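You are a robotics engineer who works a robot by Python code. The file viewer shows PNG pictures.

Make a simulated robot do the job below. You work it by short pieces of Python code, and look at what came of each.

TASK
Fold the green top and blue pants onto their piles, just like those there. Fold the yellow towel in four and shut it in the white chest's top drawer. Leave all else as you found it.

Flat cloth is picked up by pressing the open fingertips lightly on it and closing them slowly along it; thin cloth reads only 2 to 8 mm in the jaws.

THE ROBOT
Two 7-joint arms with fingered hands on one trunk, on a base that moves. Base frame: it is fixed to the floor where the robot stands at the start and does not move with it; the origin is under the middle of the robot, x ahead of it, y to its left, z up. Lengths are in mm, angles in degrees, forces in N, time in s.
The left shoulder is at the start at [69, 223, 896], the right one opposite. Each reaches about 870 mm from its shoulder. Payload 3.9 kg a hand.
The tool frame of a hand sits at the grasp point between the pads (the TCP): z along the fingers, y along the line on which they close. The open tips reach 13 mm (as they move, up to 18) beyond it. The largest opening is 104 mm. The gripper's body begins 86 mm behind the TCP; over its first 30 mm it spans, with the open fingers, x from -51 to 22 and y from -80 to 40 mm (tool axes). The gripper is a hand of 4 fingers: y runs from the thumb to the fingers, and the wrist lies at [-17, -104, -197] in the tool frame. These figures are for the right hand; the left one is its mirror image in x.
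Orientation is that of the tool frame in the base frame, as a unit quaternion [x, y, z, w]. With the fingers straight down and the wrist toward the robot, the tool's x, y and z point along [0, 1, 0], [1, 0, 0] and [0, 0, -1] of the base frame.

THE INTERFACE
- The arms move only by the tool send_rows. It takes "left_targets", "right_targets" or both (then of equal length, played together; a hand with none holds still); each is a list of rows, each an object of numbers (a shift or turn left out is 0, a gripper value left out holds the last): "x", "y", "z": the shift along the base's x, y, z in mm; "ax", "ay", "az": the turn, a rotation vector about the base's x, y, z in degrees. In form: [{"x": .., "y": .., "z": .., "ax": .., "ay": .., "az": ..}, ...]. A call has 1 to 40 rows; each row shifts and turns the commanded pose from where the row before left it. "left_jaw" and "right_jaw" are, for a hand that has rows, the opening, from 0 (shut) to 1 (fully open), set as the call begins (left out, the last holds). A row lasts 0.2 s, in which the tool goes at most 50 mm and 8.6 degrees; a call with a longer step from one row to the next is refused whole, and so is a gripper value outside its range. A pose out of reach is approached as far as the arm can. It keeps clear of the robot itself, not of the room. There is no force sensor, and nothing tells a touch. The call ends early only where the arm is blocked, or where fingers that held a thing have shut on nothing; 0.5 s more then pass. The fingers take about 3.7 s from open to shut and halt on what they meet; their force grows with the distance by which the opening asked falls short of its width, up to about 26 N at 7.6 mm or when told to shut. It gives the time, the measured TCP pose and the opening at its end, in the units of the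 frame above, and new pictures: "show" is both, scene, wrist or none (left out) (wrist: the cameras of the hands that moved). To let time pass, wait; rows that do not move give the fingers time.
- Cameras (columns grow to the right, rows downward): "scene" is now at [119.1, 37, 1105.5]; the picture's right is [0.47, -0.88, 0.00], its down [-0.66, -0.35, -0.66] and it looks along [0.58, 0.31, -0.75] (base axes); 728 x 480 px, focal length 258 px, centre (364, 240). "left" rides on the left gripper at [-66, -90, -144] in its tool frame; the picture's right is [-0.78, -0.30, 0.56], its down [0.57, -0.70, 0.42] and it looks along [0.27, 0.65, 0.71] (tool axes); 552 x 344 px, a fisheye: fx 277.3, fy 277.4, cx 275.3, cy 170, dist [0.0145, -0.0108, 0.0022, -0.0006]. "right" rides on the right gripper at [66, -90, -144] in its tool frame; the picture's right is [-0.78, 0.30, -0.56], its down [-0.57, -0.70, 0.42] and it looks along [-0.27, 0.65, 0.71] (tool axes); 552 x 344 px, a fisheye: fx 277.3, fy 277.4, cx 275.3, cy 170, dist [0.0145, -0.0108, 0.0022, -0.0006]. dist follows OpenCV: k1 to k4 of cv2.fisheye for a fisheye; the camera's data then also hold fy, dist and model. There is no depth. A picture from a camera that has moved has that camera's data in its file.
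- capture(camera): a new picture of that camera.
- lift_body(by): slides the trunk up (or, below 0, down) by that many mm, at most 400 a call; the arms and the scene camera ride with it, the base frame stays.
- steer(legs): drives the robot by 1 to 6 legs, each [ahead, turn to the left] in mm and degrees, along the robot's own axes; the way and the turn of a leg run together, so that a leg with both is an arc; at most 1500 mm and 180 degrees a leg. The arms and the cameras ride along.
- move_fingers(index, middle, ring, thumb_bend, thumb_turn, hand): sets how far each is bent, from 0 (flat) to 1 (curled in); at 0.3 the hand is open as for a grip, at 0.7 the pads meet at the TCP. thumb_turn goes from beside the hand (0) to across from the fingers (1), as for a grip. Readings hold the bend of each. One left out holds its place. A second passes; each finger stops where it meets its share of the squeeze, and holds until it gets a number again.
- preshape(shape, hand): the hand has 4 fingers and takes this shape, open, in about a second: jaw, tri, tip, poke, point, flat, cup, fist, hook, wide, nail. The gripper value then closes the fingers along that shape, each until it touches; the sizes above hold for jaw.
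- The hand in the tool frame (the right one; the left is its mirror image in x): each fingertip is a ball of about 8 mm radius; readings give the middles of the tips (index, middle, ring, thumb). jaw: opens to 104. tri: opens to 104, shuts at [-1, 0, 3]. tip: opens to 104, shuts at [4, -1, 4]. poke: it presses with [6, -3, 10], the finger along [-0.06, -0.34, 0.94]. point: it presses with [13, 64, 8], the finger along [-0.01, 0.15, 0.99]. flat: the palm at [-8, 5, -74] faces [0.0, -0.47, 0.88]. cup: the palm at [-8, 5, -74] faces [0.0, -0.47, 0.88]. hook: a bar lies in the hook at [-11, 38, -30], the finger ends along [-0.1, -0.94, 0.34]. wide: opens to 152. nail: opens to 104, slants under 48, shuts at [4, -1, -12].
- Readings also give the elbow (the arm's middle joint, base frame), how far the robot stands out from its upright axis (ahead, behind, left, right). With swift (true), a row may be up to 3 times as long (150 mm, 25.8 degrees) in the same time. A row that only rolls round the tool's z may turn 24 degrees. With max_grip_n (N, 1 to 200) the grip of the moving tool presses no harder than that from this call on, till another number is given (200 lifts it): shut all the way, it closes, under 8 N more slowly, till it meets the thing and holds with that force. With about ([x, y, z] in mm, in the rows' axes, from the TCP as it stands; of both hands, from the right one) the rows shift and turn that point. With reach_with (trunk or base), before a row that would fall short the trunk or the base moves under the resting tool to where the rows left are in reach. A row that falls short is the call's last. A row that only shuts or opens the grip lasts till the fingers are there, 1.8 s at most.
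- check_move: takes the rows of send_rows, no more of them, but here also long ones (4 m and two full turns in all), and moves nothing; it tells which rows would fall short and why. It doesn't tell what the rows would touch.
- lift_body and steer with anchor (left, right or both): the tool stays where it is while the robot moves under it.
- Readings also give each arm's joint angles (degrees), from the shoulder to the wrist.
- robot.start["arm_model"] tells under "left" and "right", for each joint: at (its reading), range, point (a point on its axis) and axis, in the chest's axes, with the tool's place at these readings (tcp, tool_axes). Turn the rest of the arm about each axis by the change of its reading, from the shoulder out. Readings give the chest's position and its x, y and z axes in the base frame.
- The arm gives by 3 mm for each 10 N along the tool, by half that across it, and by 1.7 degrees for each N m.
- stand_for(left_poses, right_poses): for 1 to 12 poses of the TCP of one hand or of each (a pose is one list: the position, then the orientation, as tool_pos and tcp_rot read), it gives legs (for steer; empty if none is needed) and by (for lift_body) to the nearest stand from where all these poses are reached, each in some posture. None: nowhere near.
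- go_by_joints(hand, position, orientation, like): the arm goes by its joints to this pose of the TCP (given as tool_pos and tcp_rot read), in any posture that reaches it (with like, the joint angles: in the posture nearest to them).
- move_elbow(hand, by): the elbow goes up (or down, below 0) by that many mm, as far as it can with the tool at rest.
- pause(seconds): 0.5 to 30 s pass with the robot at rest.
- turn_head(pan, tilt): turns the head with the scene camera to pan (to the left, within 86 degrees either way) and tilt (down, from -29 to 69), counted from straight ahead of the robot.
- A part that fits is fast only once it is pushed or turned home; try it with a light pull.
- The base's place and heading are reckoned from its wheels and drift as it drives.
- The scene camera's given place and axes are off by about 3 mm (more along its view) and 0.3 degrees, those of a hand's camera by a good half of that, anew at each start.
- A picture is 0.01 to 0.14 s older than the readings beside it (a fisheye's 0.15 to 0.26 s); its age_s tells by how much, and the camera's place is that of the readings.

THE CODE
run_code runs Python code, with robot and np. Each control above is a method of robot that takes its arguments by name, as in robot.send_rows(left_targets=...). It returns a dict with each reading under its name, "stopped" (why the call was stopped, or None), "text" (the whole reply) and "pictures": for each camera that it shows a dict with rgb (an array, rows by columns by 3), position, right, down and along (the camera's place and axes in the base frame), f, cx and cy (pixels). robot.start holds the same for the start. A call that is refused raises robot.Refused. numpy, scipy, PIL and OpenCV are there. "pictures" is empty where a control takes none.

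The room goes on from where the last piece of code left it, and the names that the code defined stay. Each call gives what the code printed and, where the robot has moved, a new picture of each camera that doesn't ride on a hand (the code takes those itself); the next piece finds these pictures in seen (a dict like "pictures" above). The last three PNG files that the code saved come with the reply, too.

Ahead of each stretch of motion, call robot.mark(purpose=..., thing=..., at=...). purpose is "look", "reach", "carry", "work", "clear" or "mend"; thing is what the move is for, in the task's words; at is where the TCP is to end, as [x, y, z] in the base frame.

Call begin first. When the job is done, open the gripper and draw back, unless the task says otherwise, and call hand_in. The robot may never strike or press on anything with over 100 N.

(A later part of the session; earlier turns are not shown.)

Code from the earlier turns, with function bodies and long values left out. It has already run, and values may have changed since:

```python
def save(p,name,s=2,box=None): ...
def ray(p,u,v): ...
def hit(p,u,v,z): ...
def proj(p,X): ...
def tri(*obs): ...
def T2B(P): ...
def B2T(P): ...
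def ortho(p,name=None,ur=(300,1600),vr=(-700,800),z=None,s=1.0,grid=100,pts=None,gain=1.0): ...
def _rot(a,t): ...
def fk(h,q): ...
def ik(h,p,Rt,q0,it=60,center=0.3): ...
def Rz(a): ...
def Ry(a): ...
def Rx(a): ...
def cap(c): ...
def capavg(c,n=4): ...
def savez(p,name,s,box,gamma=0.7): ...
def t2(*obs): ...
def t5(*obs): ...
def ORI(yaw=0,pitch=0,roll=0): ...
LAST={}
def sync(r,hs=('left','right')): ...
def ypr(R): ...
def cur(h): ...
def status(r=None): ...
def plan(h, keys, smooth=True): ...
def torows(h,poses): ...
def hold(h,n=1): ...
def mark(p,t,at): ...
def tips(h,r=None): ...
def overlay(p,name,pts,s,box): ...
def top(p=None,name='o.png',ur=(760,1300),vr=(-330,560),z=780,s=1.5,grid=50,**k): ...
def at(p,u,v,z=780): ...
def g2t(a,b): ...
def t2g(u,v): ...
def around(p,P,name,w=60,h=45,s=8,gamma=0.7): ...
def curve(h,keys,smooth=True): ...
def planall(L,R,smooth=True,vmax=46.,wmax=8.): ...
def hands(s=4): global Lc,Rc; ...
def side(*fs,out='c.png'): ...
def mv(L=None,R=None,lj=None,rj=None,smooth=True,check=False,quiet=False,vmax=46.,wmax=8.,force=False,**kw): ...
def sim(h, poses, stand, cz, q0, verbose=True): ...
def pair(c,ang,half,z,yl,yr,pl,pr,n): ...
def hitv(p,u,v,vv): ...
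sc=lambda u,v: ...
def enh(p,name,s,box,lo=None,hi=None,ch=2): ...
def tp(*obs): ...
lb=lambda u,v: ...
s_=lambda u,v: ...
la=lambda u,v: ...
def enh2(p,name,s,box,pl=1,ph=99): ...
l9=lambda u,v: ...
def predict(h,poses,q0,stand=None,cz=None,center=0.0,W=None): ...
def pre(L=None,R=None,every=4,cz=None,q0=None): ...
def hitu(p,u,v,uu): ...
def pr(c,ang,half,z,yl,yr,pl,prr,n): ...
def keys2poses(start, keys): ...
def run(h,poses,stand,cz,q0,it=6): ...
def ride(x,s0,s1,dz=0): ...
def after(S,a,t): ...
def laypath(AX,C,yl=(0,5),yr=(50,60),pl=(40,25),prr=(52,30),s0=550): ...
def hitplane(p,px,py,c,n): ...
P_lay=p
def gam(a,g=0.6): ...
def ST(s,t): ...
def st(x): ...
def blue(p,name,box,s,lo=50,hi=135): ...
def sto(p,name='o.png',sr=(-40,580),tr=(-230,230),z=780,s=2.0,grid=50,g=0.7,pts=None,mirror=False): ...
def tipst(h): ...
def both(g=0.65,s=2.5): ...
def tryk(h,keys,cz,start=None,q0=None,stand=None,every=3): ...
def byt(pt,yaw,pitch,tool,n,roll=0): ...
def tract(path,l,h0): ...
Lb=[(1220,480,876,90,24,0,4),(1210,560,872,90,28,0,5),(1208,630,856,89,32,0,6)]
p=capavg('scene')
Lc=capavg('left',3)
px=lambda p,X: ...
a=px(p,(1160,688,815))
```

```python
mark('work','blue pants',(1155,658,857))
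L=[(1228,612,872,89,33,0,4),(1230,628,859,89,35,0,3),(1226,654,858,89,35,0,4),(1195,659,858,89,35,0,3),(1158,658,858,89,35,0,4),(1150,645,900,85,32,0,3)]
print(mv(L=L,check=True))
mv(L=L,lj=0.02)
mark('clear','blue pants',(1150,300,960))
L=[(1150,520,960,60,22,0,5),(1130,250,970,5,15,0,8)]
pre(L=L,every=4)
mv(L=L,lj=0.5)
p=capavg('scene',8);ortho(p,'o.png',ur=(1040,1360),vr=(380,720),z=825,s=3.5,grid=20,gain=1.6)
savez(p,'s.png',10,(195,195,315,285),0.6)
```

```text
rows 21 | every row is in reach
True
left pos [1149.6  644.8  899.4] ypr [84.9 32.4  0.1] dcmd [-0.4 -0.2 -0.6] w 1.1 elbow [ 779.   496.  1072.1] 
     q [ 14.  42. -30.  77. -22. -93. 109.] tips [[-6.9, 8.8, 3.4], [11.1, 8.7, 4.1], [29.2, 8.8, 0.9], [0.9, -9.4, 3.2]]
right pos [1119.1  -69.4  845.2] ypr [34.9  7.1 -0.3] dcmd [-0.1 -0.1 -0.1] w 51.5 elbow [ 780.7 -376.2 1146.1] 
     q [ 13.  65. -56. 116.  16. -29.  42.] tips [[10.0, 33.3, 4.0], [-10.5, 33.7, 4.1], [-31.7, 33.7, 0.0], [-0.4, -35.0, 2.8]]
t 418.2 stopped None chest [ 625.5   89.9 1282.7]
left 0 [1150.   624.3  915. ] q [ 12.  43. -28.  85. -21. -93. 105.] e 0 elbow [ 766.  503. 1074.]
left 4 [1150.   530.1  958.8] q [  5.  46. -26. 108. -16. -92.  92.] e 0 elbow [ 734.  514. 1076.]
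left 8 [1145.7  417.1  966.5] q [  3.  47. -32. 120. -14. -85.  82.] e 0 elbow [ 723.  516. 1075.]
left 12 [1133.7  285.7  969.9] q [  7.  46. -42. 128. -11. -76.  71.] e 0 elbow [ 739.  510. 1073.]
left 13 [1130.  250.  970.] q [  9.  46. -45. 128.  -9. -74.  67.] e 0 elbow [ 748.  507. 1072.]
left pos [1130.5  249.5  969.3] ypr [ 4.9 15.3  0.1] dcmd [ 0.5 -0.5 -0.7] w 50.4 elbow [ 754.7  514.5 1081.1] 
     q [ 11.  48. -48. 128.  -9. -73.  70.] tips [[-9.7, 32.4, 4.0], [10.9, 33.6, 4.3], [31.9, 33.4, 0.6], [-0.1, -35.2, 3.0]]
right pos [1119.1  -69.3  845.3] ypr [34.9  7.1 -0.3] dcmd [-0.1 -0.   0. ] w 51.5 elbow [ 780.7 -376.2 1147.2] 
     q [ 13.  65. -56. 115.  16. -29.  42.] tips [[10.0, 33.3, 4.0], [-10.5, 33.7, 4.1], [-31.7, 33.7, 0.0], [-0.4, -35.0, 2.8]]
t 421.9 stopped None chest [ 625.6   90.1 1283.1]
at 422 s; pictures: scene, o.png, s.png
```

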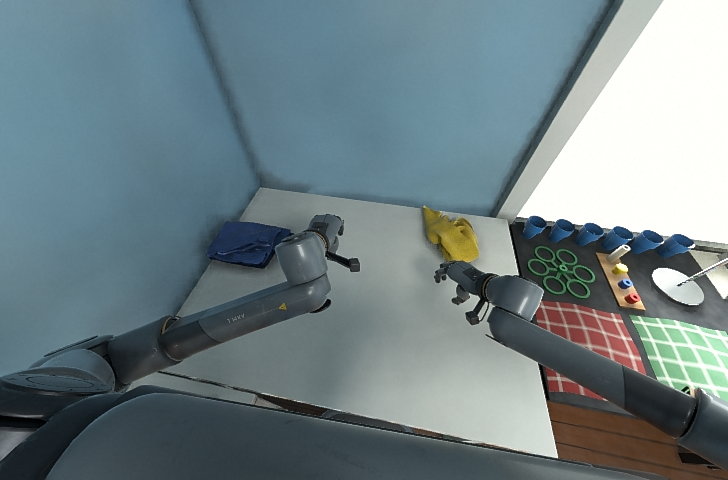

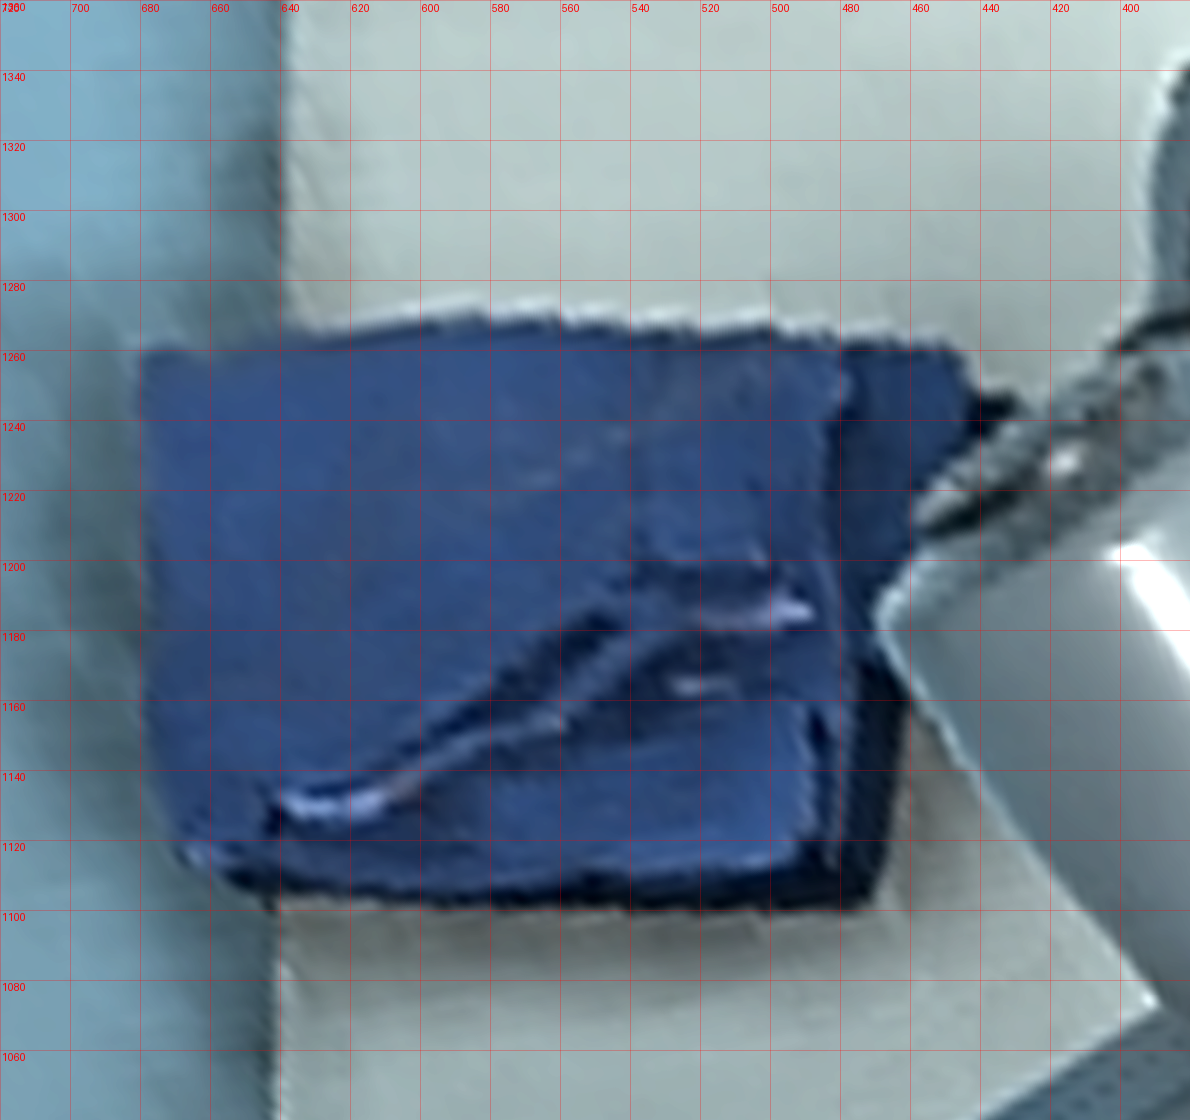

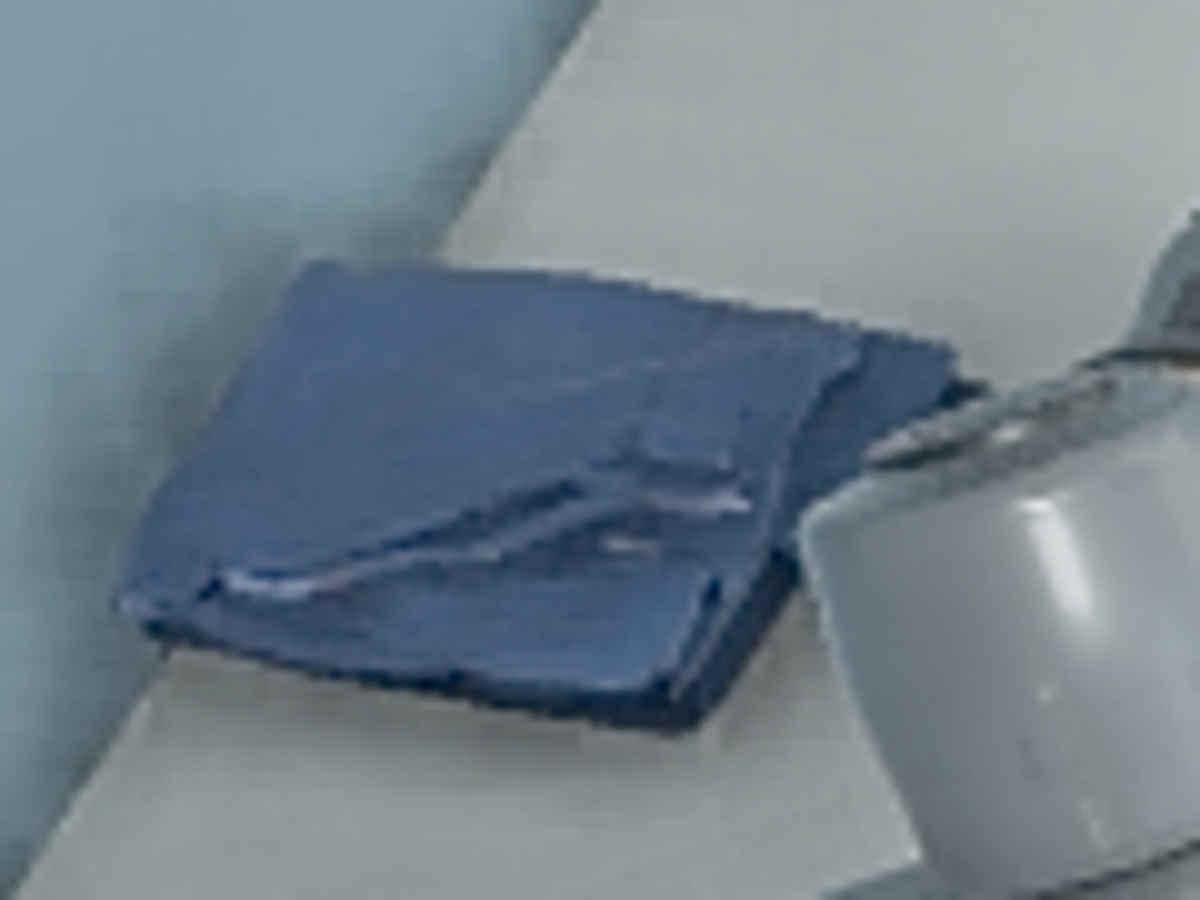

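```python
Lc=capavg('left',4);Rc=capavg('right',3);both()
savez(p,'s.png',14,(412,196,492,272),0.9)
ortho(p,'o.png',ur=(1200,1540),vr=(-260,80),z=795,s=3.2,grid=50,gain=1.1)
```

```text
at 422 s; pictures: h.png, s.png, o.png
```

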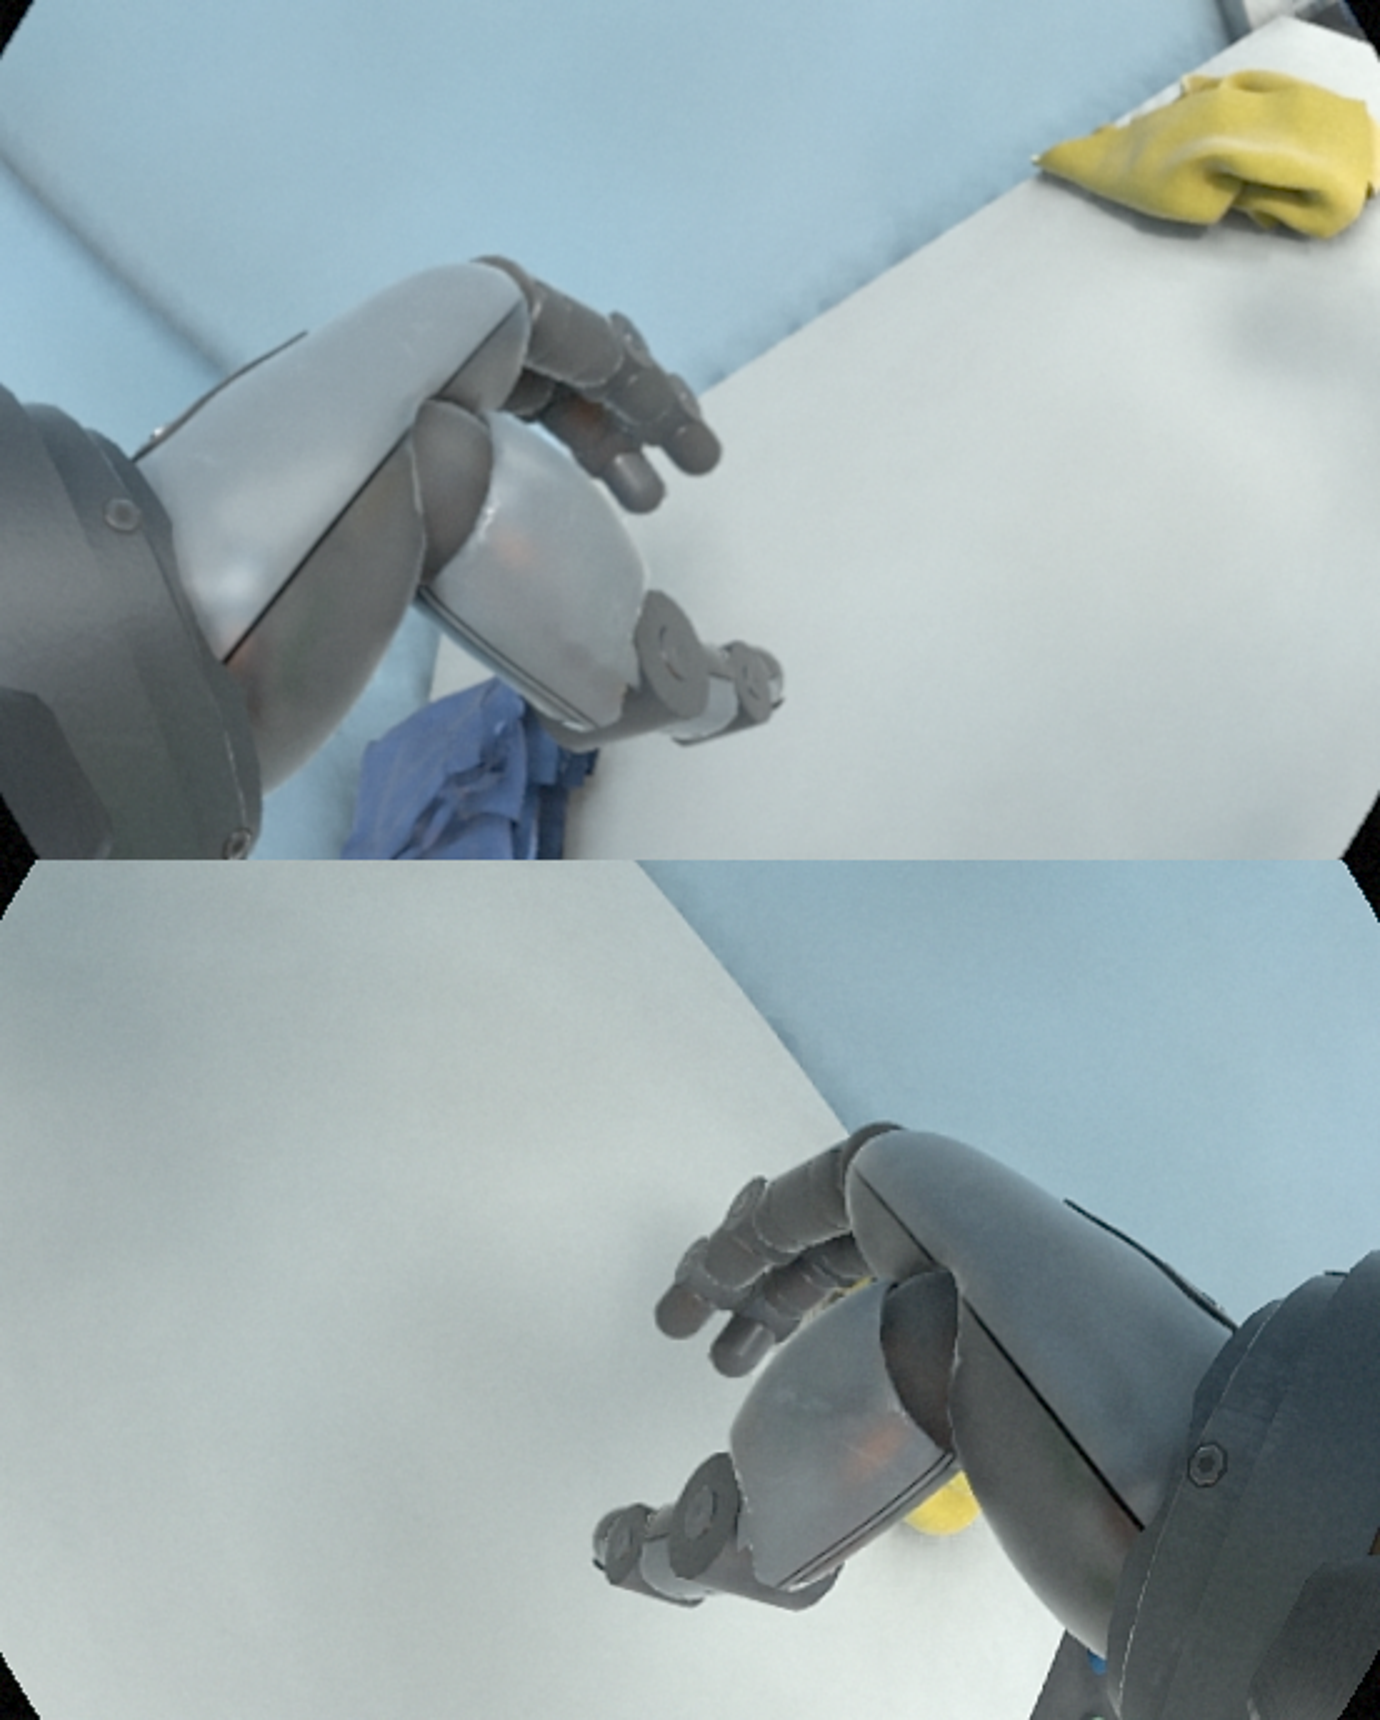

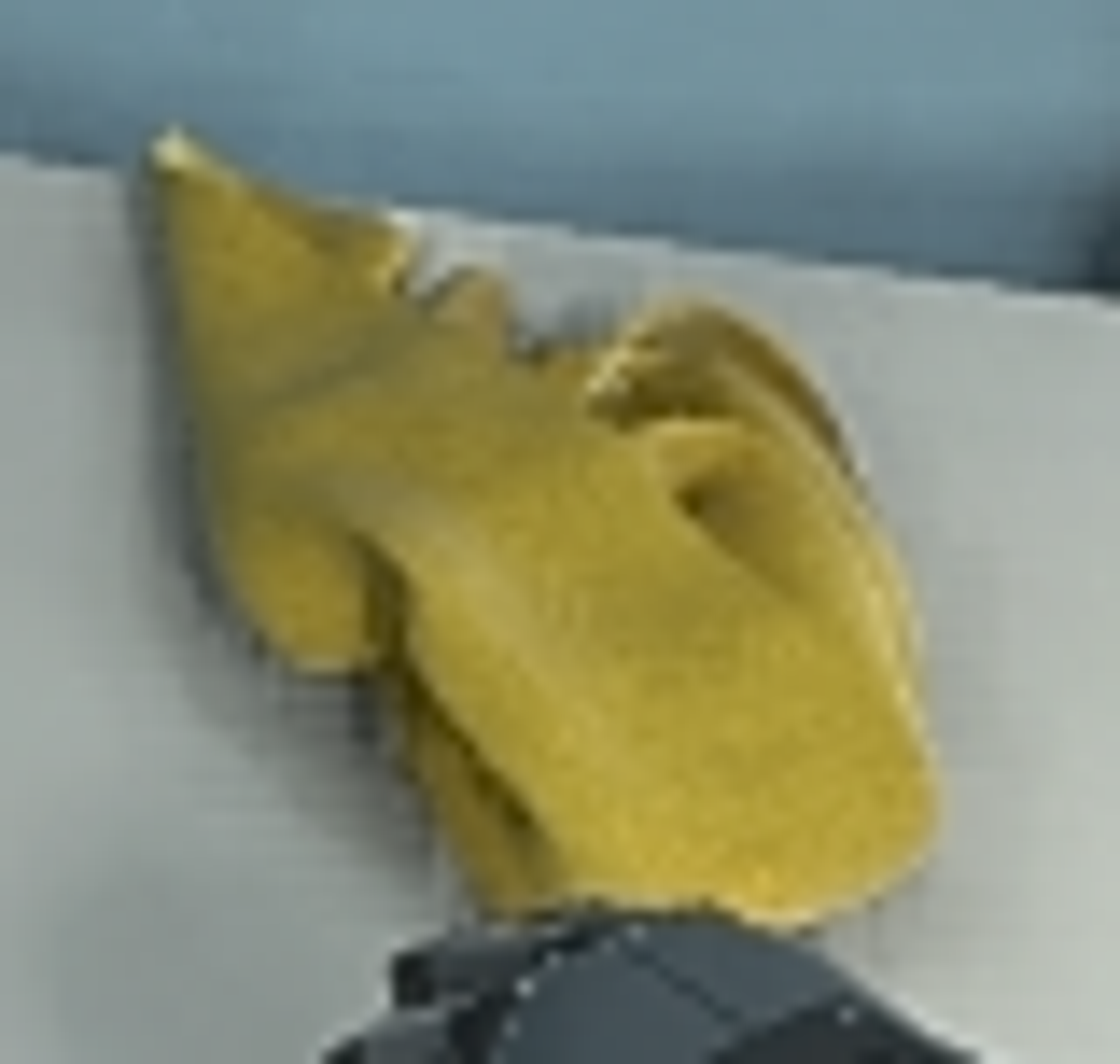

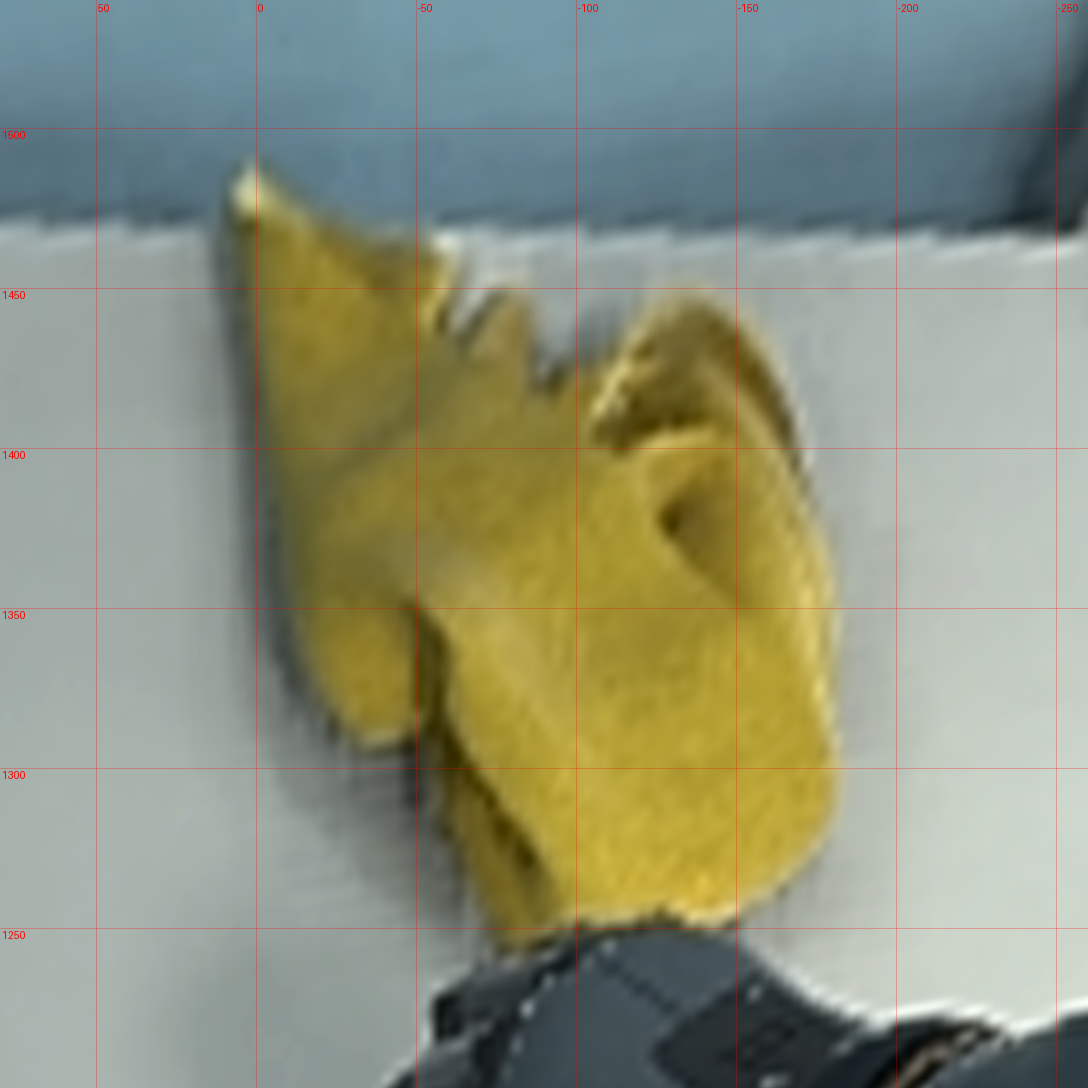

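```python
savez(P_lay,'s.png',16,(412,208,482,278),0.9)
savez(Lc,'l.png',8,(405,15,552,110),1.0)
savez(Lc,'l2.png',9,(125,255,250,344),0.7)
```

```text
at 422 s; pictures: s.png, l.png, l2.png
```

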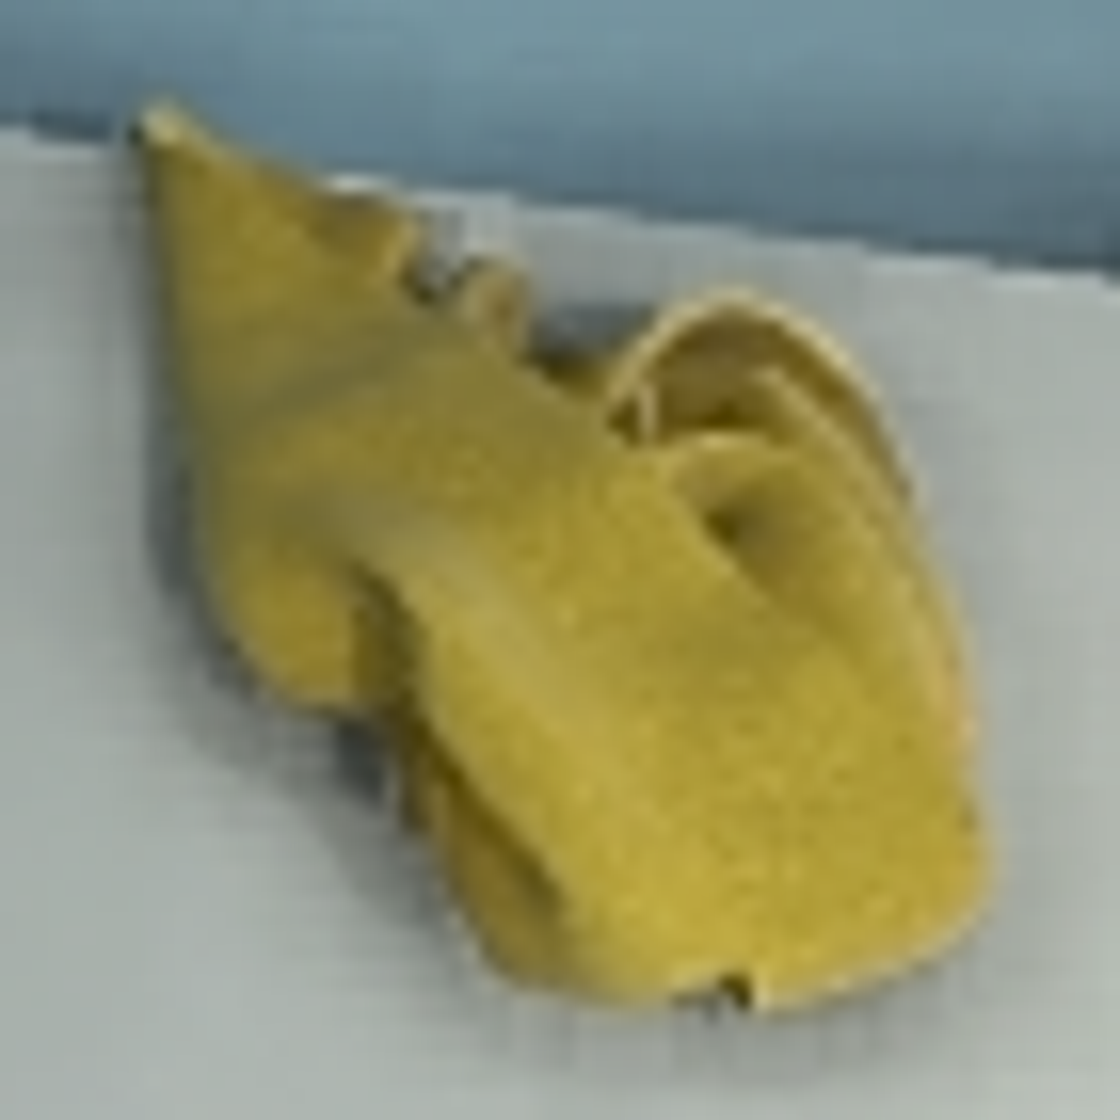

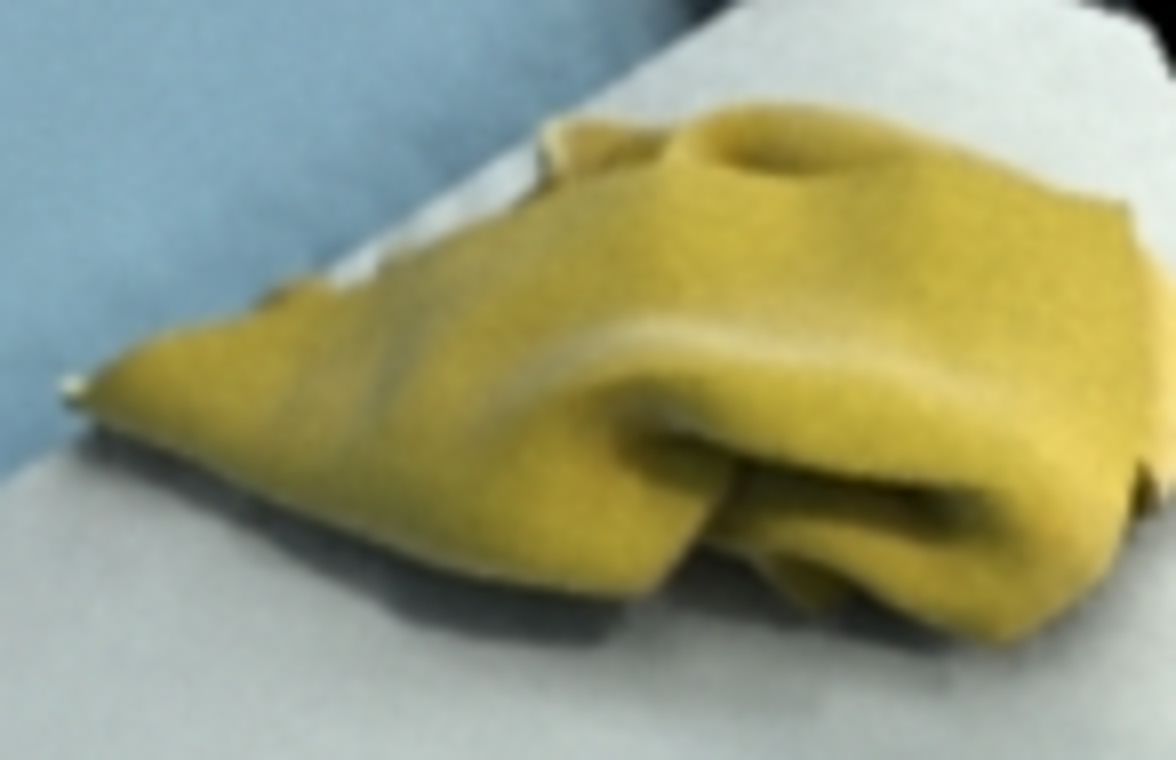

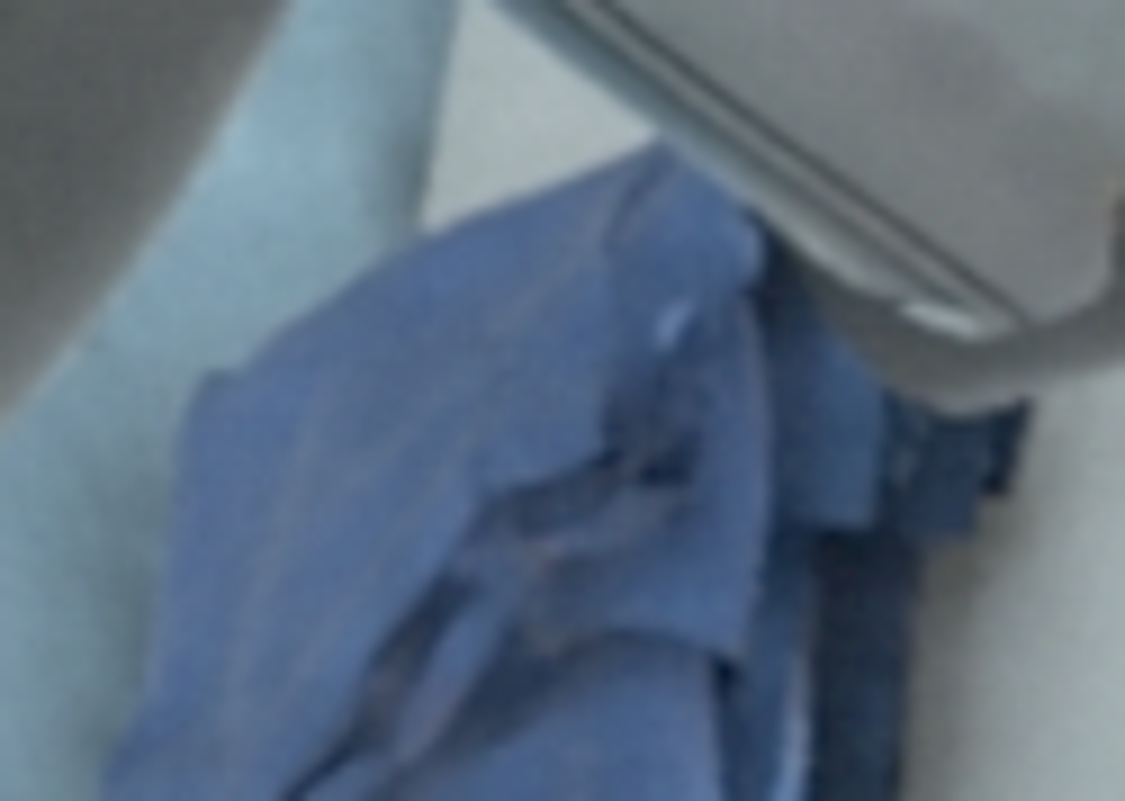

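```python
for roll in (20,-20):
    R_=ORI(-63,0,roll);print(roll,'tool z',np.round(B2T(R_[:,2]*1000)/1000,2),'tool x',np.round(B2T(R_[:,0]*1000)/1000,2))
print(tp((P_lay,412+160/16,208+118/16),(Lc,405+68/8,15+388/8)))
S1=np.array([625.6,90,1.9])
for a in (130,170):
  S2=after(S1,a,0);x=ride(cur('left'),S1,S2)
  for roll in (20,-20):
    print(a,roll);tryk('left',[(1400,20,880,-55,0,roll,8),(1447,-15,795,-63,0,roll,4)],1283,x,stand=S2,every=20)
```

```text
20 tool z [ 0.3  0.2 -0.9] tool x [0.8 0.4 0.3]
-20 tool z [-0.3 -0.2 -0.9] tool x [ 0.8  0.4 -0.3]
(array([1485.6,    6.2,  795.4]), array([7.8, 7.8]))
130 20
left 0 [1277.  225.  959.   -2.   13.    3.] q [ 17.  45. -51. 124.  -4. -71.  65.] e 0 elbow [ 914.  507. 1081.]
left 11 [1447.  -15.  795.  -63.    0.   20.] q [  67.  -13. -105.   16.   94.  -16.  -22.] e 17 elbow [1055.  189. 1152.]
130 -20
left 0 [1277.  225.  959.   -2.   13.   -2.] q [ 15.  47. -48. 125.  -2. -66.  65.] e 0 elbow [ 903.  515. 1084.]
left 11 [1447.  -15.  795.  -63.    0.  -20.] q [ 59.  -2. -54.  29.  89. -49. -39.] e 108 elbow [1075.  250. 1142.]
170 20
left 0 [1312.  226.  959.   -2.   13.    3.] q [ 17.  46. -51. 125.  -5. -72.  65.] e 0 elbow [ 951.  509. 1081.]
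left 11 [1447.  -15.  795.  -63.    0.   20.] q [ 57.   0. -82.  41.  41. -26.   4.] e 0 elbow [1106.  260. 1125.]
170 -20
left 0 [1312.  226.  959.   -2.   13.   -2.] q [ 14.  47. -48. 125.  -2. -66.  66.] e 0 elbow [ 940.  517. 1084.]
left 11 [1447.  -15.  795.  -63.    0.  -20.] q [ 63.  -8. -51.  16.  93. -50. -47.] e 71 elbow [1114.  219. 1159.]
at 422 s; pictures: none, as the robot has not moved
```

```python
mark('reach','yellow towel',(1420,20,880))
R=[(1030,-230,925,25,8,0,7)]
pre(R=R,every=7)
mv(R=R,quiet=True)
r=robot.steer(legs=[[180,0]]);sync(r);status(r)
L=[(1340,130,935,-35,5,10,6),(1400,15,880,-70,0,20,7)]
pre(L=L,every=6)
mv(L=L,lj=0.6)
p=capavg('scene');Lc=capavg('left',4)
savez(Lc,'l.png',2.6,(0,0,552,344),0.9)
ortho(p,'o.png',ur=(1200,1540),vr=(-260,80),z=785,s=3.2,grid=50,gain=1.1)
```

```text
right 0 [1106.4  -92.2  856.7] q [  9.  70. -53. 119.  15. -28.  44.] e 0 elbow [ 763. -390. 1165.]
right 6 [1030. -230.  925.] q [-49.  91.  -2. 127.   1.  -9.  67.] e 0 elbow [ 656. -418. 1300.]
left pos [1314.6  257.1  966.3] ypr [ 5.  14.9  0.1] dcmd [0. 0. 0.] w 50.4 elbow [ 934.3  521.5 1080.9] 
     q [ 11.  48. -48. 128.  -9. -73.  70.] tips [[-9.7, 32.4, 4.0], [10.9, 33.6, 4.3], [31.9, 33.4, 0.6], [-0.1, -35.2, 3.0]]
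right pos [1214.3 -222.9  923.3] ypr [25.1  7.6  0.1] dcmd [0. 0. 0.] w 51.5 elbow [ 834.7 -411.2 1299.1] 
     q [-49.  91.  -1. 128.   5.  -9.  63.] tips [[10.0, 33.3, 4.0], [-10.8, 34.7, 4.6], [-31.7, 33.7, 0.0], [-0.4, -35.0, 2.8]]
t 425.1 stopped None chest [ 811.4   96.7 1282.9]
left 0 [1317.2  234.   962.1] q [ 15.  47. -50. 127.  -4. -72.  65.] e 0 elbow [ 956.  518. 1083.]
left 6 [1346.1  111.7  928.5] q [ 37.  39. -64. 112.  17. -61.  35.] e 0 elbow [1058.  468. 1103.]
left 12 [1400.   15.  880.] q [ 53.  24. -75.  85.  34. -42.   6.] e 0 elbow [1124.  383. 1130.]
left 12 [1400.   15.  880.] q [ 53.  24. -75.  85.  34. -42.   6.] e 0 elbow [1124.  383. 1130.]
left pos [1396.1   14.5  882.7] ypr [-70.    0.5  20. ] dcmd [-3.9 -0.5  2.7] w 61.2 elbow [1117.   382.8 1128.9] 
     q [ 52.  24. -74.  85.  34. -42.   5.] tips [[-10.0, 39.2, 4.2], [10.6, 39.1, 3.9], [33.1, 39.0, 0.9], [-0.3, -39.7, 3.1]]
right pos [1210.3 -223.2  925.1] ypr [25.2  8.  -0.1] dcmd [-4.1 -0.3  1.8] w 51.5 elbow [ 833.6 -410.4 1299. ] 
     q [-49.  91.  -2. 128.   4.  -9.  63.] tips [[10.0, 33.3, 4.0], [-10.9, 33.0, 3.6], [-31.7, 33.7, 0.0], [-0.4, -35.0, 2.8]]
t 428.5 stopped None chest [ 805.5   96.5 1284. ]
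at 429 s; pictures: scene, l.png, o.png
```

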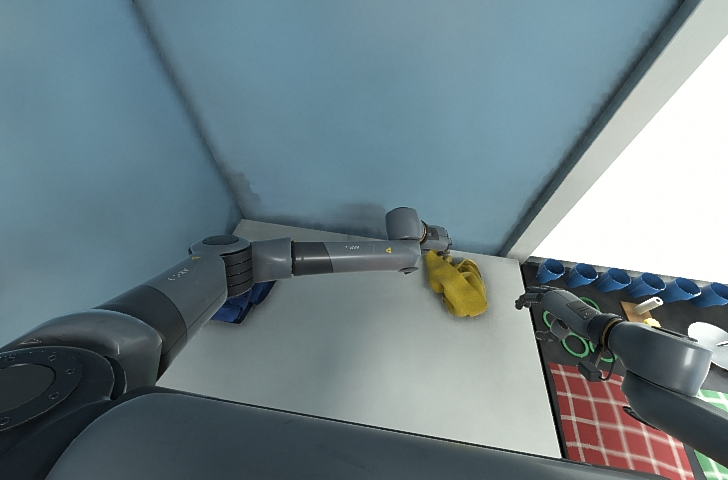

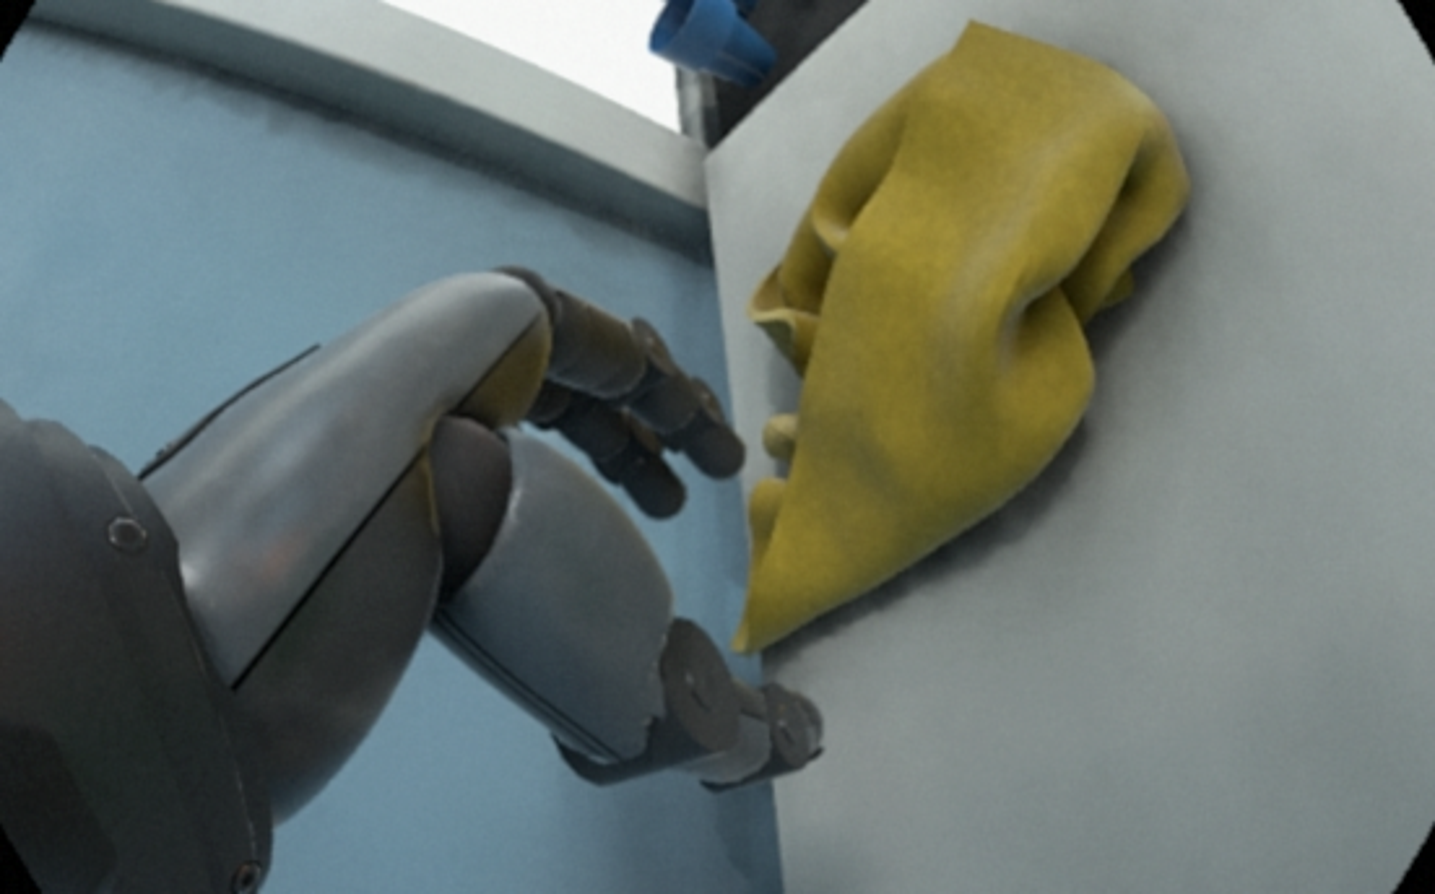

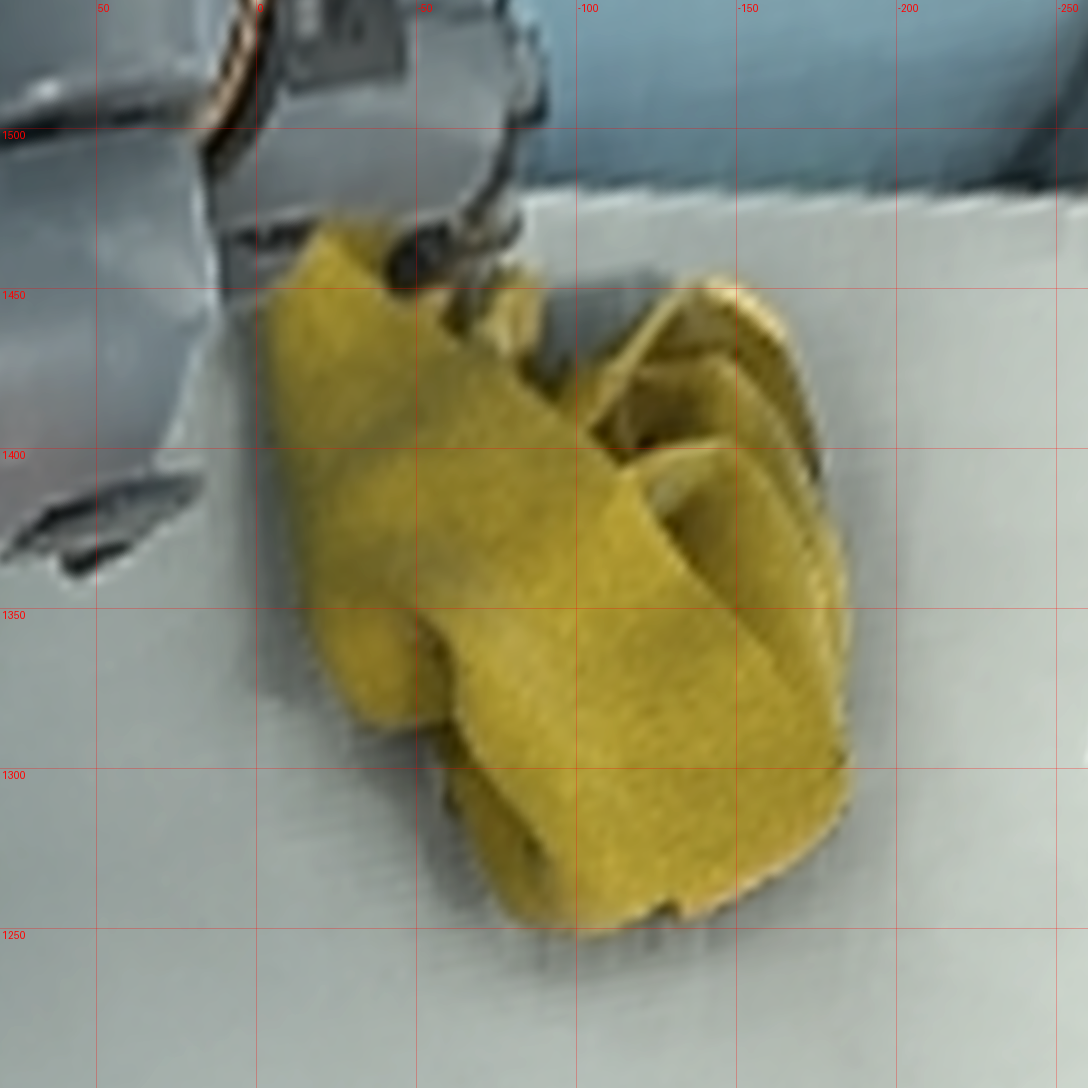

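```python
Lc=capavg('left',8)
savez(Lc,'l.png',8,(265,105,405,265),0.8)
T=(287,250)
print(tp((P_lay,412+160/16,208+118/16),(Lc,*T)))
for z in (780,786):print([at(Lc,*q,z) for q in [(272,62),(280,150),(293,255),(298,310),(301,343)]])
print(B2T(Lc['position']))
ortho(Lc,'o.png',ur=(1300,1540),vr=(-200,80),z=795,s=4,grid=20,gain=1.2)
```

```text
(array([1488. ,    5.1,  792.8]), array([7.1, 7.1]))
[array([1497.7, -299.5,  780. ]), array([1502.9, -127. ,  780. ]), array([1500.1,   14.3,  780. ]), array([1501.4,   78.4,  780. ]), array([1502. ,  117.2,  780. ])]
[array([1491.1, -289.4,  786. ]), array([1496.1, -121.7,  786. ]), array([1493.4,   15.7,  786. ]), array([1494.7,   78. ,  786. ]), array([1495.2,  115.7,  786. ])]
[1260.4   62.4  994.7]
at 429 s; pictures: l.png, o.png
```

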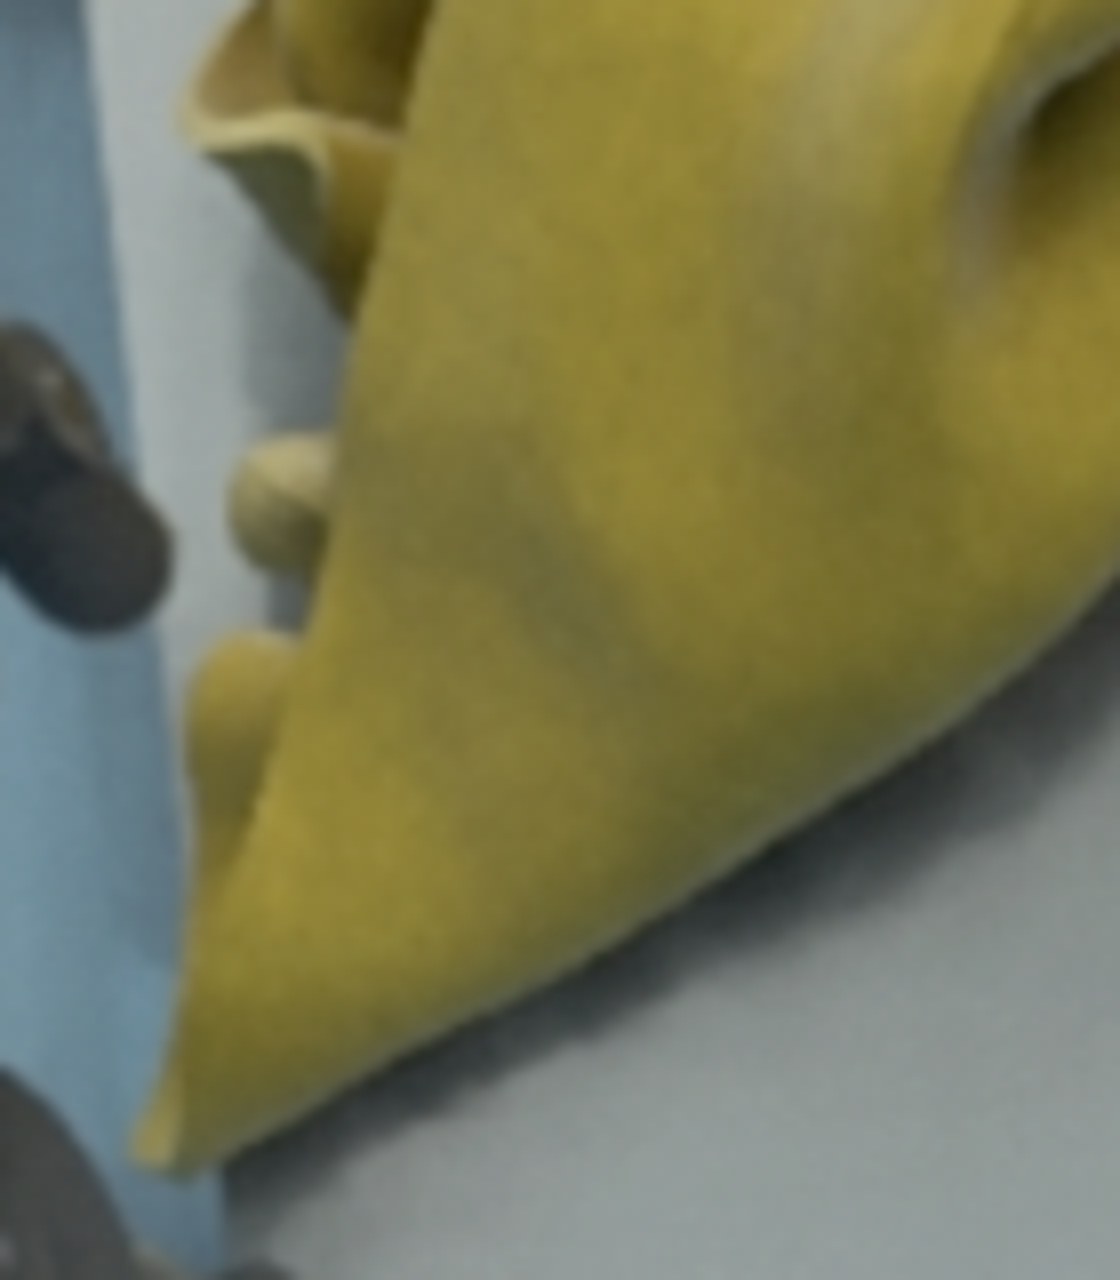

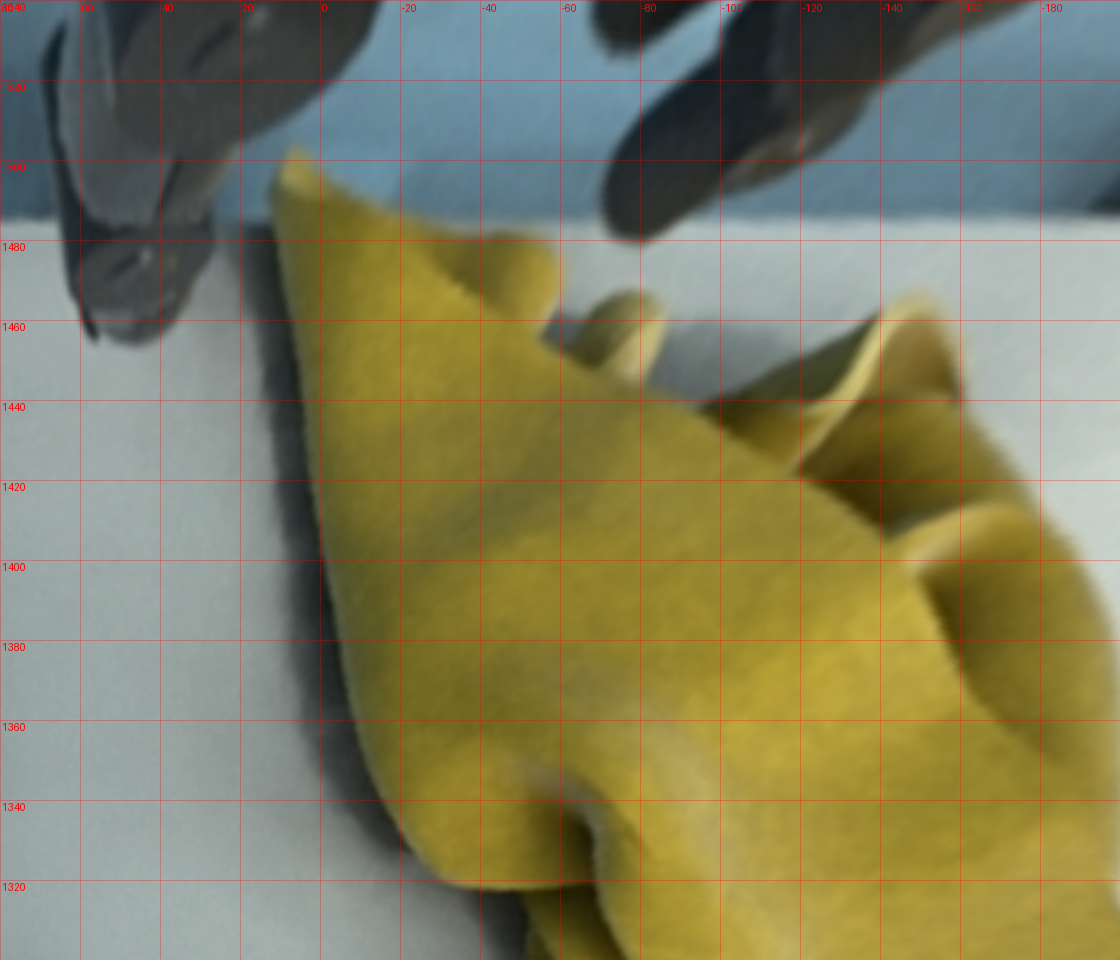

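```python
sync(r if False else LAST)
L=[(1440,-4,835,-80,3,20,4),(1447,-5,810,-80,4,20,3),(1447,-5,798,-80,4,20,3)]
print(mv(L=L+[(1420,-10,850,-75,5,15,3)],check=True))
mv(L=L,lj=0.47)
mv(L=hold('left',12),lj=0)
mark('carry','yellow towel',(1380,0,900))
mv(L=[(1430,-5,835,-78,5,18,3),(1400,0,880,-72,8,14,3)])
Lc=capavg('left',3);savez(Lc,'l.png',2.6,(0,0,552,344),0.9)
```

```text
rows 13 | every row is in reach
True
left pos [1446.9   -5.5  798.1] ypr [-80.    3.8  19.7] dcmd [-0.1 -0.5  0.1] w 47.5 elbow [1131.5  300.4 1139. ] 
     q [ 60.   9. -83.  51.  73. -20. -34.] tips [[-9.7, 32.3, 4.1], [11.1, 32.1, 4.6], [31.9, 32.9, 1.1], [0.1, -33.2, 3.0]]
right pos [1210.1 -223.3  925.1] ypr [25.1  8.  -0. ] dcmd [-0.2 -0.1  0. ] w 51.5 elbow [ 833.6 -410.4 1299. ] 
     q [-49.  91.  -1. 128.   5.  -9.  63.] tips [[10.0, 33.3, 4.0], [-10.9, 33.0, 3.6], [-31.7, 33.7, 0.0], [-0.4, -35.0, 2.8]]
t 430.9 stopped None chest [ 805.5   96.5 1283. ]
left pos [1446.7   -5.4  799.3] ypr [-79.9   3.8  19.7] dcmd [-0.3 -0.4  1.3] w 0.0 elbow [1131.5  300.4 1139. ] 
     q [ 60.   9. -83.  51.  72. -20. -34.] tips [[-7.4, 5.3, 5.8], [11.4, 5.6, 4.8], [28.8, 0.7, 1.4], [1.4, -11.5, 4.5]]
right pos [1209.8 -223.3  925.2] ypr [25.1  8.  -0. ] dcmd [-0.5 -0.1  0.1] w 51.5 elbow [ 833.6 -410.4 1299. ] 
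     q [-49.  91.  -1. 128.   5.  -9.  63.] tips [[10.0, 33.3, 4.0], [-10.9, 33.0, 3.6], [-31.7, 33.7, 0.0], [-0.4, -35.0, 2.8]]
t 435.6 stopped None chest [ 805.1   96.4 1283. ]
left pos [1399.9    0.3  880.5] ypr [-71.9   8.   13.9] dcmd [-0.1  0.3  0.5] w 0.0 elbow [1118.5  386.7 1132. ] 
     q [ 53.  24. -74.  83.  45. -32.  -1.] tips [[-7.4, 5.3, 5.8], [11.4, 5.6, 4.8], [28.8, 0.7, 1.4], [1.4, -11.5, 4.5]]
right pos [1210.3 -223.3  925. ] ypr [25.2  8.   0. ] dcmd [ 0.  -0.1 -0.1] w 51.5 elbow [ 833.6 -410.4 1299. ] 
     q [-49.  91.  -1. 128.   5.  -9.  63.] tips [[10.0, 33.3, 4.0], [-10.9, 33.0, 3.6], [-31.7, 33.7, 0.0], [-0.4, -35.0, 2.8]]
t 437.5 stopped None chest [ 805.8   96.5 1283. ]
at 438 s; pictures: scene, l.png
```

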